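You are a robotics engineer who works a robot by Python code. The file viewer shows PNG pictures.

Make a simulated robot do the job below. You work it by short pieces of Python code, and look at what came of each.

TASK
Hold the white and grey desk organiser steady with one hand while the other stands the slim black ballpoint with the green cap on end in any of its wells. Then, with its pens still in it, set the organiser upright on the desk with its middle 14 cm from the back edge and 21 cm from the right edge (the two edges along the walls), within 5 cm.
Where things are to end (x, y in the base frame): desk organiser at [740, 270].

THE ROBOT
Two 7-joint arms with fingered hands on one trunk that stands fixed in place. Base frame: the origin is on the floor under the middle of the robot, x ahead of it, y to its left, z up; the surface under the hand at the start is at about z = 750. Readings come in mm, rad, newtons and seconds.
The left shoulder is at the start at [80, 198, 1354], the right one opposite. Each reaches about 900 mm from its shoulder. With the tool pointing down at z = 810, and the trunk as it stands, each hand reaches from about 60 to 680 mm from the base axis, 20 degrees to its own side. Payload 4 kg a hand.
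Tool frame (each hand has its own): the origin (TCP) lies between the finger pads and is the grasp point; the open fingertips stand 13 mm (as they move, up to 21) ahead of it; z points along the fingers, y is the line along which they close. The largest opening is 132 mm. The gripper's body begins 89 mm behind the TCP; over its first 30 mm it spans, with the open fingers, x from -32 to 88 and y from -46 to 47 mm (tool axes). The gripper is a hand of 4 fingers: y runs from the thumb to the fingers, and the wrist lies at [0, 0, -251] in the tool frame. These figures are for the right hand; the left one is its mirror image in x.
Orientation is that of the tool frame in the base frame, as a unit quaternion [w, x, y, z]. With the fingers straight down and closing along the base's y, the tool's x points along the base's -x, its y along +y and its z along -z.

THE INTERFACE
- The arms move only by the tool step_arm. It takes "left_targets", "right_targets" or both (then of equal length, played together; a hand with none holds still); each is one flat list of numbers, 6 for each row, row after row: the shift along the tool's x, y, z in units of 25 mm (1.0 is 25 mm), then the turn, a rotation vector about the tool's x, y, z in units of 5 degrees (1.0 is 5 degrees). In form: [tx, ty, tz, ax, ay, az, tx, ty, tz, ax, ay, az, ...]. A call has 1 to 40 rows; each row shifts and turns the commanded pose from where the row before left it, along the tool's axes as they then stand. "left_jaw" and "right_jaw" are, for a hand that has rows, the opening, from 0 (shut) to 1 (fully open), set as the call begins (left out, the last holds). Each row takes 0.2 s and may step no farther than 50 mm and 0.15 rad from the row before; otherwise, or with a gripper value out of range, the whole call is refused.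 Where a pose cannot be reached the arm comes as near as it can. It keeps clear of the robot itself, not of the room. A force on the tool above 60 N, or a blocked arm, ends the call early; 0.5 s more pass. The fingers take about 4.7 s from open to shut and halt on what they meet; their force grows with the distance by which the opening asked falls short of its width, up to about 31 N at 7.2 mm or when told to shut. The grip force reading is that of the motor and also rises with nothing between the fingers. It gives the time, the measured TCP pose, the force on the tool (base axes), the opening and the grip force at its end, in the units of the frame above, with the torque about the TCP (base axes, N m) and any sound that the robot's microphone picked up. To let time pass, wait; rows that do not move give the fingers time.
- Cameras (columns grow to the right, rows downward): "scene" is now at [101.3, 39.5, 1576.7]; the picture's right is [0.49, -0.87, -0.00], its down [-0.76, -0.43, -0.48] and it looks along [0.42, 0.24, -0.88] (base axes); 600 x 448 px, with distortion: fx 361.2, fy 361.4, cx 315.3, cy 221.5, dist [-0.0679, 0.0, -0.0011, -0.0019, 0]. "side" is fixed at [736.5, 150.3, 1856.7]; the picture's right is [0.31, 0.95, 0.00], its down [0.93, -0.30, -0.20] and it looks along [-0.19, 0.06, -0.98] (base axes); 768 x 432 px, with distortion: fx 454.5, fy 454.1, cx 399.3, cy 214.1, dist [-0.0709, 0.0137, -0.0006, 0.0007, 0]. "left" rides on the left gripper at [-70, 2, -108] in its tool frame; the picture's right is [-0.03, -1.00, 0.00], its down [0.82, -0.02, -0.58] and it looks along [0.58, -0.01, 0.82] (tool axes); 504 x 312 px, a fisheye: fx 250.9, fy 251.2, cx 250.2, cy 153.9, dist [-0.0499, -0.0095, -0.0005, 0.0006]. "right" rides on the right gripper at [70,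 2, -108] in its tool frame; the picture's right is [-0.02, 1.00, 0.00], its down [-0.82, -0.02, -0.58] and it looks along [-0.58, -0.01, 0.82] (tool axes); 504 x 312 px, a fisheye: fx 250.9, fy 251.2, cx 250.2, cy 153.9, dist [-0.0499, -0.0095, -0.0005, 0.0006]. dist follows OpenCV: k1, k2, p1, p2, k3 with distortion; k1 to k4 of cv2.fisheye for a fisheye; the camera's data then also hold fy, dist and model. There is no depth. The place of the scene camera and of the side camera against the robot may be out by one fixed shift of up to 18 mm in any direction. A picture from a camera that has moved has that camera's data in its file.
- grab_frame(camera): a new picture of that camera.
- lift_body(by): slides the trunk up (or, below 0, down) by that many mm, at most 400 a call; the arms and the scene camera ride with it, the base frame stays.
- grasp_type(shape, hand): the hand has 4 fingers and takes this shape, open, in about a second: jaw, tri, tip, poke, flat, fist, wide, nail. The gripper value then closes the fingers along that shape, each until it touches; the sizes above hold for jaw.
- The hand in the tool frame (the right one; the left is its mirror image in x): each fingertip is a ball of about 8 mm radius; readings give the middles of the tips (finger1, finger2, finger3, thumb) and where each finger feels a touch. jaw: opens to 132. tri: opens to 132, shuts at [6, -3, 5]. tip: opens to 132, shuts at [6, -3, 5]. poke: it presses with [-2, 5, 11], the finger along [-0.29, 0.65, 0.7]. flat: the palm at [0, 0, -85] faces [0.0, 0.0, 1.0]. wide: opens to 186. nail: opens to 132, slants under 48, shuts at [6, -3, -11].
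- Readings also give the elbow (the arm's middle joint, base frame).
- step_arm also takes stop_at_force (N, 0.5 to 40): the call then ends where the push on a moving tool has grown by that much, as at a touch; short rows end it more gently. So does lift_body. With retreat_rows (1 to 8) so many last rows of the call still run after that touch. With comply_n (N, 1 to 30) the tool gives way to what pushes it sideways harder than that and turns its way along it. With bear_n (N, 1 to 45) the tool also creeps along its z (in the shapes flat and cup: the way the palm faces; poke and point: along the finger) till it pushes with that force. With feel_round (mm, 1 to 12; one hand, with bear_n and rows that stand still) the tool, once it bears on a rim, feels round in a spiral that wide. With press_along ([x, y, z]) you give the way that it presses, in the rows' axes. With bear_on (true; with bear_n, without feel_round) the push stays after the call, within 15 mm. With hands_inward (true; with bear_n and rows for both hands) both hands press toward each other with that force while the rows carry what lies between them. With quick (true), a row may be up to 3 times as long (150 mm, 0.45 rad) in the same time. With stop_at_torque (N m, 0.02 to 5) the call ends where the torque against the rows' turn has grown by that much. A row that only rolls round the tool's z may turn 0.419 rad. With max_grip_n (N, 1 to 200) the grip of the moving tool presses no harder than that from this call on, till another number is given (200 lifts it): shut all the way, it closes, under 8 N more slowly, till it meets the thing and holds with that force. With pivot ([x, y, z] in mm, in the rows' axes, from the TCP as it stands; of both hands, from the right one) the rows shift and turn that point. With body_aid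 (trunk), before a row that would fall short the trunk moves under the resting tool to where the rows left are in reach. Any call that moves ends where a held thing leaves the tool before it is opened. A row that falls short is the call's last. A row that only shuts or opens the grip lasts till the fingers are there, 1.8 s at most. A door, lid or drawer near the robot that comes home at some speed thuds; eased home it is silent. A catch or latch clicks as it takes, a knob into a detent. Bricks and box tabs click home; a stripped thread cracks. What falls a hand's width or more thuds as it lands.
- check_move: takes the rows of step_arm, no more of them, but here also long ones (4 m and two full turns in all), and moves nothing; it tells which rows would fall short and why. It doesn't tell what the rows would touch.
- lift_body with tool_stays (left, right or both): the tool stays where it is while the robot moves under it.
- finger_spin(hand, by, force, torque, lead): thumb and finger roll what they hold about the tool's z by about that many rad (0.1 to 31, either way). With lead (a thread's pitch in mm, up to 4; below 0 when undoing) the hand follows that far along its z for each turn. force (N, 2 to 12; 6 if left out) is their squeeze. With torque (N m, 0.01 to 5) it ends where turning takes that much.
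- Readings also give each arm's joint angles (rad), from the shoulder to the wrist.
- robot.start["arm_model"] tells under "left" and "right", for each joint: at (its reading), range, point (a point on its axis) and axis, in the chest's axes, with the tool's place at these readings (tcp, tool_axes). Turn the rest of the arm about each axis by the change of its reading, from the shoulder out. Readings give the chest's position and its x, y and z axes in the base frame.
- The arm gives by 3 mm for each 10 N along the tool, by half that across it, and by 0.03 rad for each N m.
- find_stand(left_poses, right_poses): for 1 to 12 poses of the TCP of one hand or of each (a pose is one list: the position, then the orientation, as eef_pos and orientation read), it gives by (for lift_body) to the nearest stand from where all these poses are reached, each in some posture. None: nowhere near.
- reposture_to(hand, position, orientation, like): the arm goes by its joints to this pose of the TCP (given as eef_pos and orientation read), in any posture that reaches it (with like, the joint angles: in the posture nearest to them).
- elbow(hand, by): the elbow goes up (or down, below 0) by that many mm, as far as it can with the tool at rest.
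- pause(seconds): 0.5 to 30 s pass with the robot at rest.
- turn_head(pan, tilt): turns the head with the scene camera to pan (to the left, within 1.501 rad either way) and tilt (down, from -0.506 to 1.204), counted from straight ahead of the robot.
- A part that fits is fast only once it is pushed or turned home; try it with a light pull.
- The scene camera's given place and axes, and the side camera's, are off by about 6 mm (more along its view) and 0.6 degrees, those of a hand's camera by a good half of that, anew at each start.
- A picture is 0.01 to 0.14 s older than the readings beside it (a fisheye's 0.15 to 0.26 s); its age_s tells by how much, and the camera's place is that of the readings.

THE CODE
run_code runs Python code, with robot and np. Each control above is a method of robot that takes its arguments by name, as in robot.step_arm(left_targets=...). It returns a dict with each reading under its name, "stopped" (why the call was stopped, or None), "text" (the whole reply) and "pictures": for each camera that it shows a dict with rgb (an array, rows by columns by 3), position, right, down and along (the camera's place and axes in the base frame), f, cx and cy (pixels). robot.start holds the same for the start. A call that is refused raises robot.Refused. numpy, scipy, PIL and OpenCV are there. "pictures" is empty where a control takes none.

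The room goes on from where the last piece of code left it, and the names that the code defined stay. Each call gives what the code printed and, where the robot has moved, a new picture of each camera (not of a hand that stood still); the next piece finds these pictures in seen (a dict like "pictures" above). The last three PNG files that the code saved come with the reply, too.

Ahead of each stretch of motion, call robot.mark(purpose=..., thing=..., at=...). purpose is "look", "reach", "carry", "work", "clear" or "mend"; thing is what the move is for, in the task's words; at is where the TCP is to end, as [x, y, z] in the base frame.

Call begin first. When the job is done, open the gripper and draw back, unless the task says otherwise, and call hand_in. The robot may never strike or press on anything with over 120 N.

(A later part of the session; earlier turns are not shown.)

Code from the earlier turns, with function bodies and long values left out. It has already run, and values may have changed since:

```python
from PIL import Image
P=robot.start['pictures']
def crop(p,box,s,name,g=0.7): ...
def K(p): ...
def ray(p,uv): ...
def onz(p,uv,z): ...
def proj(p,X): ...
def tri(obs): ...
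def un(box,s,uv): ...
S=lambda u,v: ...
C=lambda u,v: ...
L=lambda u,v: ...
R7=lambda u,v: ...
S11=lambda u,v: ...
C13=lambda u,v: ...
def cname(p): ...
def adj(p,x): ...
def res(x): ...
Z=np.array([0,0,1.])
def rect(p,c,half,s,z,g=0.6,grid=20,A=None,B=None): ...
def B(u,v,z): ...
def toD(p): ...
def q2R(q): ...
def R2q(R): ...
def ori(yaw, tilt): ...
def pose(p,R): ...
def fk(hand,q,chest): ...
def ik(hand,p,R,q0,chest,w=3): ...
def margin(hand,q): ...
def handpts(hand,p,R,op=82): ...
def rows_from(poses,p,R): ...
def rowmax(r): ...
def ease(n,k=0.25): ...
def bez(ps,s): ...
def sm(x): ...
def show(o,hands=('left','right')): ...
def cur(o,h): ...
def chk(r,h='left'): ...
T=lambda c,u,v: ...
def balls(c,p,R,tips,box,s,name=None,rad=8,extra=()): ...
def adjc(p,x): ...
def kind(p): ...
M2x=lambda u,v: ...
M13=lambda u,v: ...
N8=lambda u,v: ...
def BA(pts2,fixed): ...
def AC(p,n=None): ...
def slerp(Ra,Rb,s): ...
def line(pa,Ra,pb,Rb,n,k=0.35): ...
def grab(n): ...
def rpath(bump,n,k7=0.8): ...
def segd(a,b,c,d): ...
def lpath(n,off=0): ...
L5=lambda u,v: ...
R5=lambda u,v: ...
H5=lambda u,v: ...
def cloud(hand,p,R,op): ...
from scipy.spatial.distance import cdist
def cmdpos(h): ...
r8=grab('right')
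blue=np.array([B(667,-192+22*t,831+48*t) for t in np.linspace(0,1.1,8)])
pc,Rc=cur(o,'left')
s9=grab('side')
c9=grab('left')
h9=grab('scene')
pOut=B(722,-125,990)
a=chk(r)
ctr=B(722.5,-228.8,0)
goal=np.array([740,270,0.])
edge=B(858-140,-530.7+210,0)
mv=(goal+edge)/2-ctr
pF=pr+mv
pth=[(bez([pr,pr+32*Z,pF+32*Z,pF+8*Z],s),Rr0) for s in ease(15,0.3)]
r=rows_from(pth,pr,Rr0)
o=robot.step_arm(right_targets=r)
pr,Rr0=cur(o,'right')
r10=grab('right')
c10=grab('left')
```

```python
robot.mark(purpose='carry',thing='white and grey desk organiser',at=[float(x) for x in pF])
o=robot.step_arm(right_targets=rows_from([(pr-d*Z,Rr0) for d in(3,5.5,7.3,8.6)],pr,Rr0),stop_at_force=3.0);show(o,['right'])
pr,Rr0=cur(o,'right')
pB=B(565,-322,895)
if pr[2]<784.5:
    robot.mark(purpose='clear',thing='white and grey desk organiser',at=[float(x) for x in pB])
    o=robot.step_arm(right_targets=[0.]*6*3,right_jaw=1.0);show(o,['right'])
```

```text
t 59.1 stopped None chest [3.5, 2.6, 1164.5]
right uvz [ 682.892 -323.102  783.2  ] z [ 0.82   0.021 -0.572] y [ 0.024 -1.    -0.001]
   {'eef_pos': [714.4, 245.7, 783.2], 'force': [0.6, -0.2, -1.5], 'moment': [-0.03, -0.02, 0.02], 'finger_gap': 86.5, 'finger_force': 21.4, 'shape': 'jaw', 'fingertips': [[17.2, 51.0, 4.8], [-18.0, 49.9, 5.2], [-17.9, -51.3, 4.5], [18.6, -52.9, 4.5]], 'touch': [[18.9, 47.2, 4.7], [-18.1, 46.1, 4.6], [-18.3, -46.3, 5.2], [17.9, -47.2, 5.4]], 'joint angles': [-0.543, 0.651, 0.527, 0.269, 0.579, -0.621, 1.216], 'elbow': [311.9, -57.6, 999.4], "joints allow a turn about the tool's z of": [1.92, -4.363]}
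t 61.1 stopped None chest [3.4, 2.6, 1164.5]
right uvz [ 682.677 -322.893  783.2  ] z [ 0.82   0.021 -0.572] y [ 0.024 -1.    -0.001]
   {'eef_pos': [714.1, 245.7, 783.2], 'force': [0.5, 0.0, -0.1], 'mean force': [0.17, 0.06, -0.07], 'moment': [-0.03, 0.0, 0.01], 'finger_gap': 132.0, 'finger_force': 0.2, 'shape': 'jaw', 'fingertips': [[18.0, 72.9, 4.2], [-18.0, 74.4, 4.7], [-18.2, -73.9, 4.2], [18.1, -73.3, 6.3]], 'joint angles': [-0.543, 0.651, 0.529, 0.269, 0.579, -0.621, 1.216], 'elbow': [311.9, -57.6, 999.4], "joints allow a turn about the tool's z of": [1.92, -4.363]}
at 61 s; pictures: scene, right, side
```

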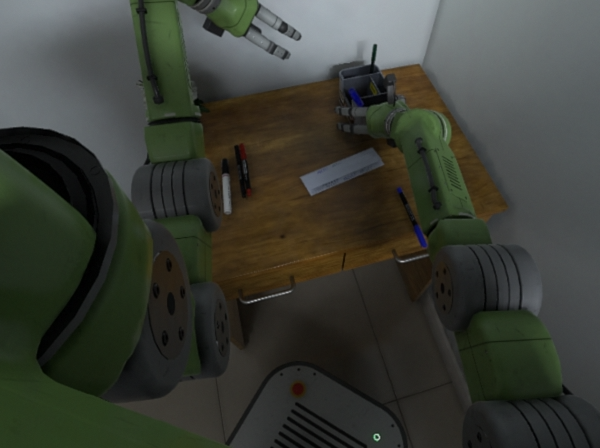

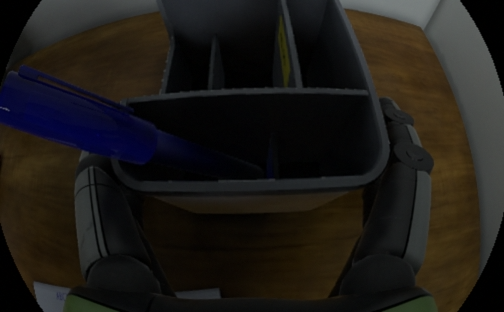

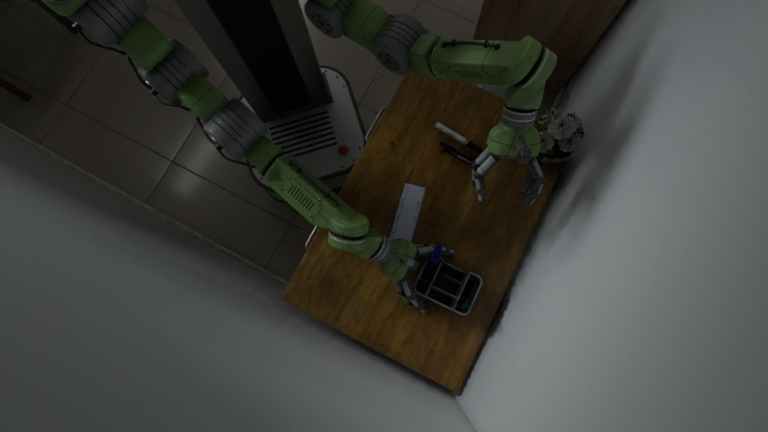

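```python
pr,Rr0=cur(o,'right');pB=B(555,-325,895)
pth=[(bez([pr,pr-95*Rr0[:,2],pB],s),Rr0) for s in ease(11,0.35)]
r=rows_from(pth,pr,Rr0);a=chk(r,'right');print(a)
if a=='every row is in reach':
    robot.mark(purpose='clear',thing='white and grey desk organiser',at=[float(x) for x in pB])
    o=robot.step_arm(right_targets=r);show(o)
sF,rF,cF=grab('side'),grab('right'),grab('left')
Image.fromarray(np.hstack([rect(AC(c),[740,270],100,3,831,g=0.5) for c in(sF,rF,cF)])).save('a.png')
Image.fromarray(np.hstack([rect(AC(c),B(620,-170,0),420,1.1,750,grid=0) for c in(P['side'],sF)])).save('b.png')
crop(rF,(120,0,380,170),4,'c.png',0.5)
```

```text
every row is in reach
t 63.8 stopped None chest [2.8, 1.6, 1171.1]
left uvz [ 722.322 -123.909  991.2  ] z [ 0.297 -0.632 -0.716] y [0.906 0.424 0.001]
   {'eef_pos': [603.5, 415.8, 991.2], 'force': [-0.4, -0.1, 0.2], 'moment': [-0.01, 0.01, -0.02], 'finger_gap': 72.8, 'finger_force': 0.0, 'shape': 'jaw', 'fingertips': [[-18.4, 44.2, 5.9], [17.4, 43.9, 6.4], [18.4, -44.0, 5.0], [-17.9, -44.2, 5.5]], 'joint angles': [0.661, 0.136, 1.218, 0.911, 1.41, -2.173, 1.6], 'elbow': [232.5, 316.2, 1003.5]}
right uvz [ 554.916 -324.807  894.4  ] z [ 0.821  0.021 -0.57 ] y [ 0.026 -1.     0.001]
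   {'eef_pos': [624.0, 155.1, 894.4], 'force': [-0.2, -0.4, -0.1], 'moment': [-0.01, 0.01, 0.0], 'finger_gap': 132.0, 'finger_force': 0.2, 'shape': 'jaw', 'fingertips': [[18.0, 72.9, 4.2], [-18.0, 74.4, 4.7], [-18.2, -73.9, 4.2], [18.1, -73.3, 6.3]], 'joint angles': [-0.475, -0.124, 1.279, 0.757, 0.634, -1.168, 1.527], 'elbow': [212.9, -128.2, 969.3], "joints allow a turn about the tool's z of": [1.571, -4.712]}
at 64 s; pictures: scene, right, side, a.png, b.png, c.png
```

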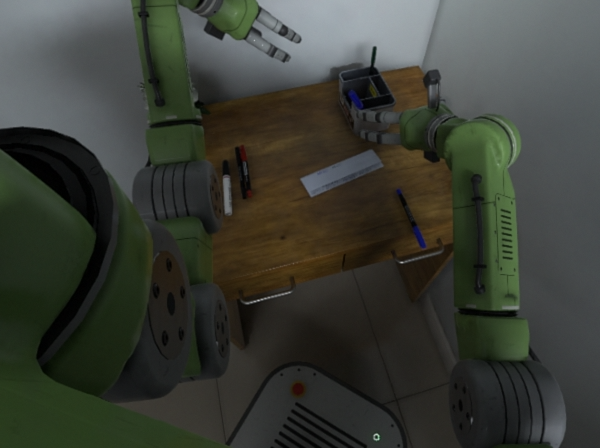

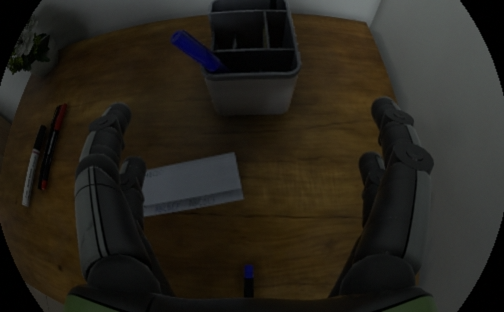

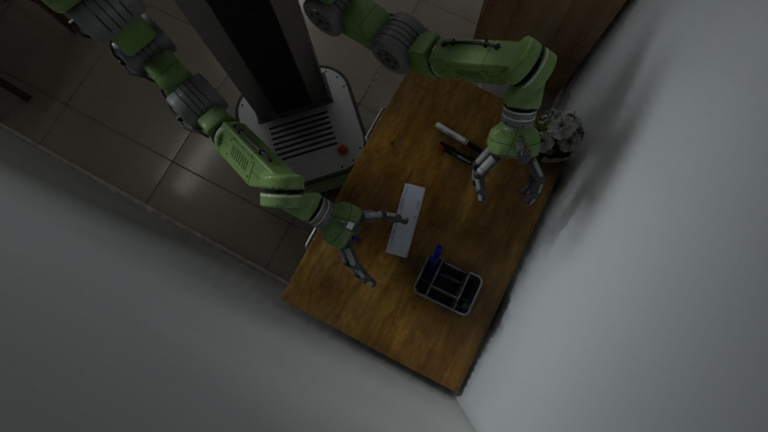

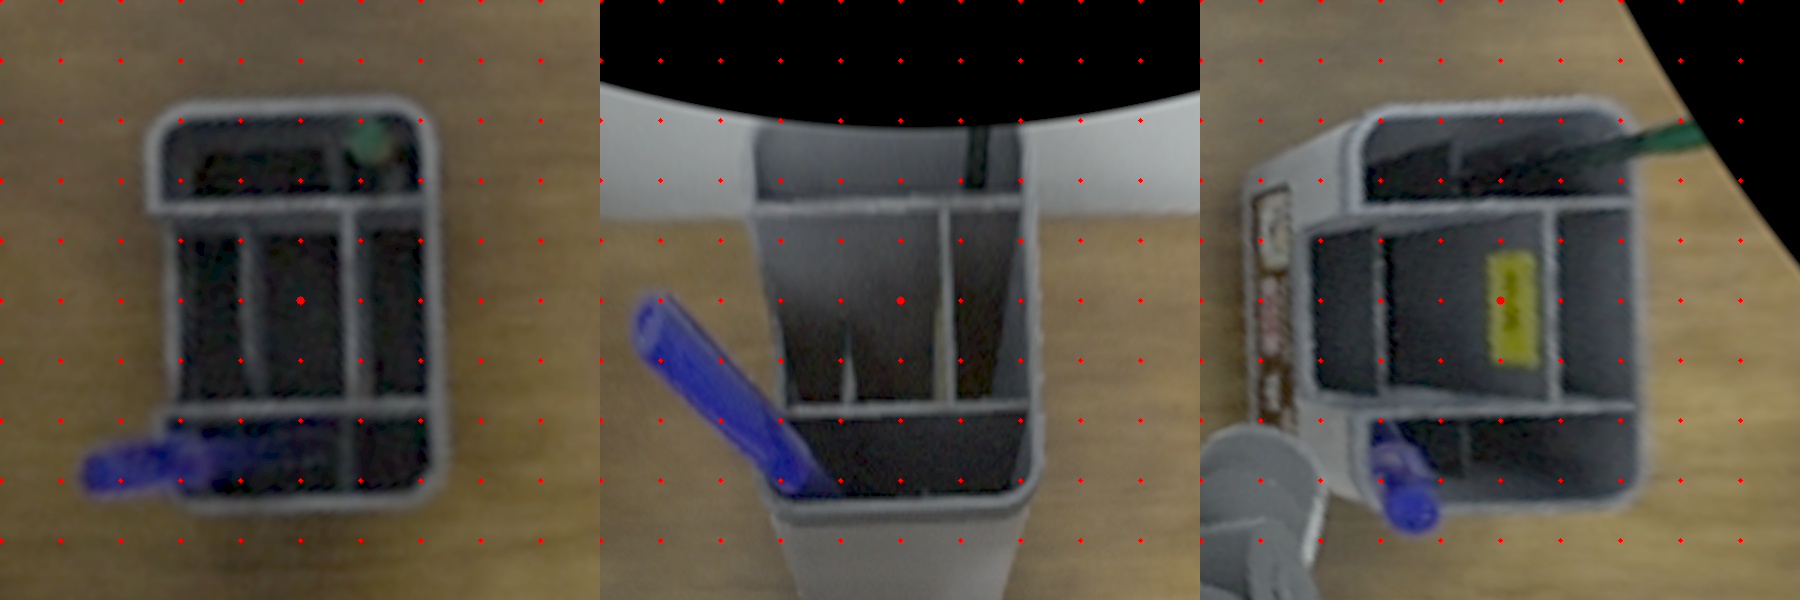

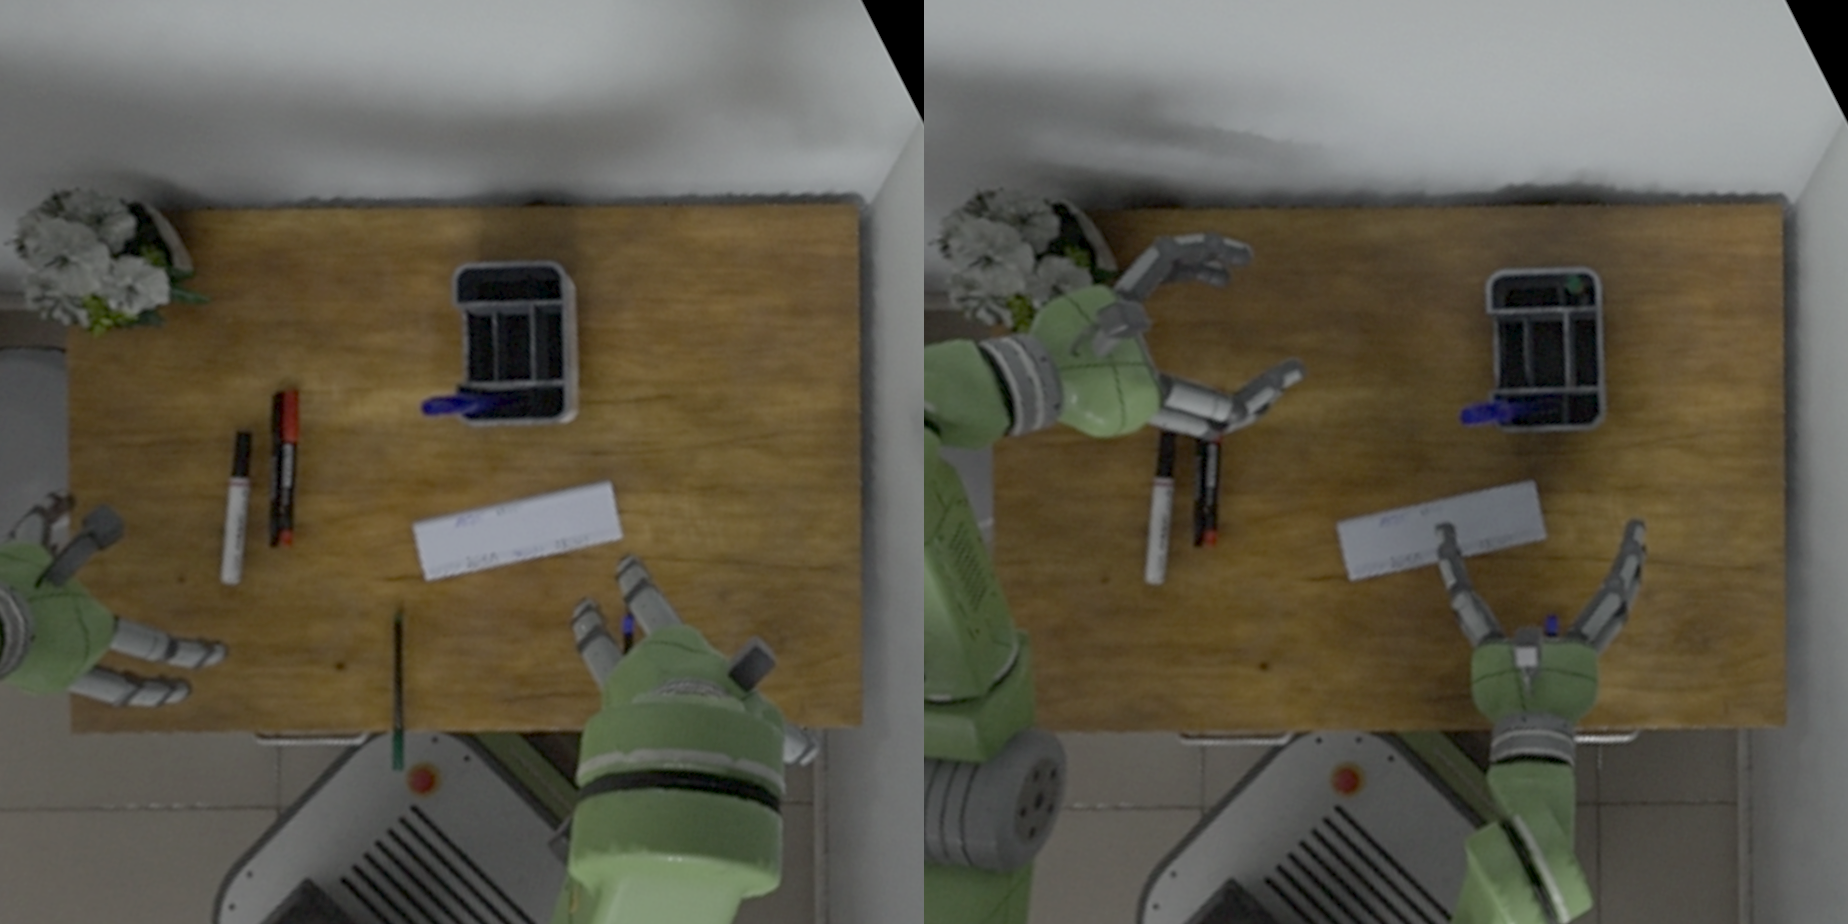

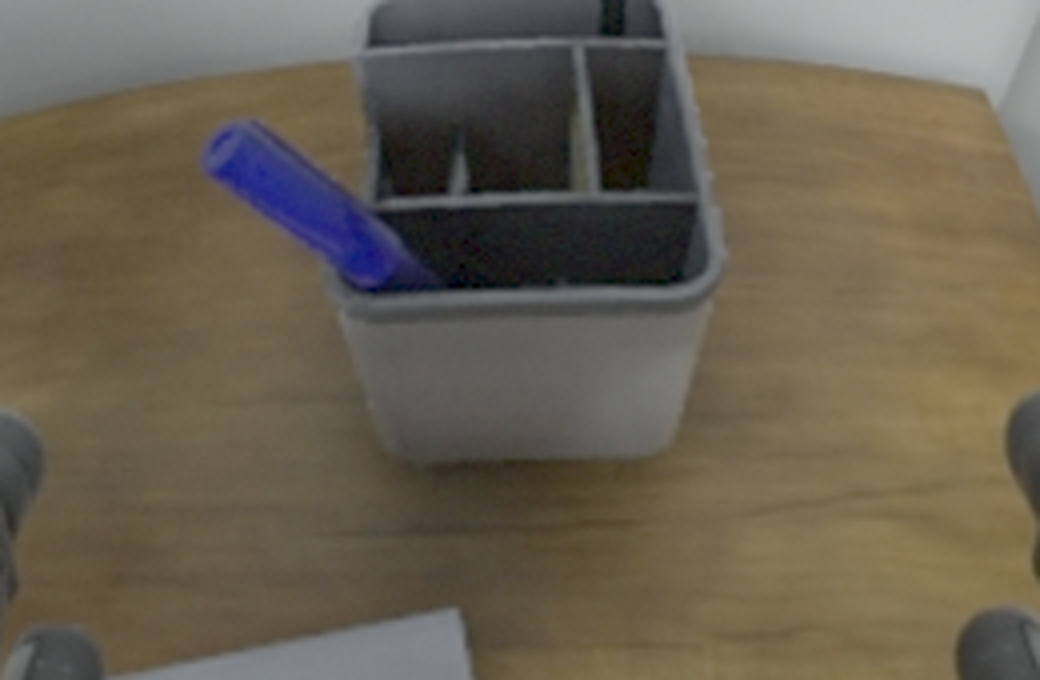

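Request:
hand_in()

```text
Handed in.
```

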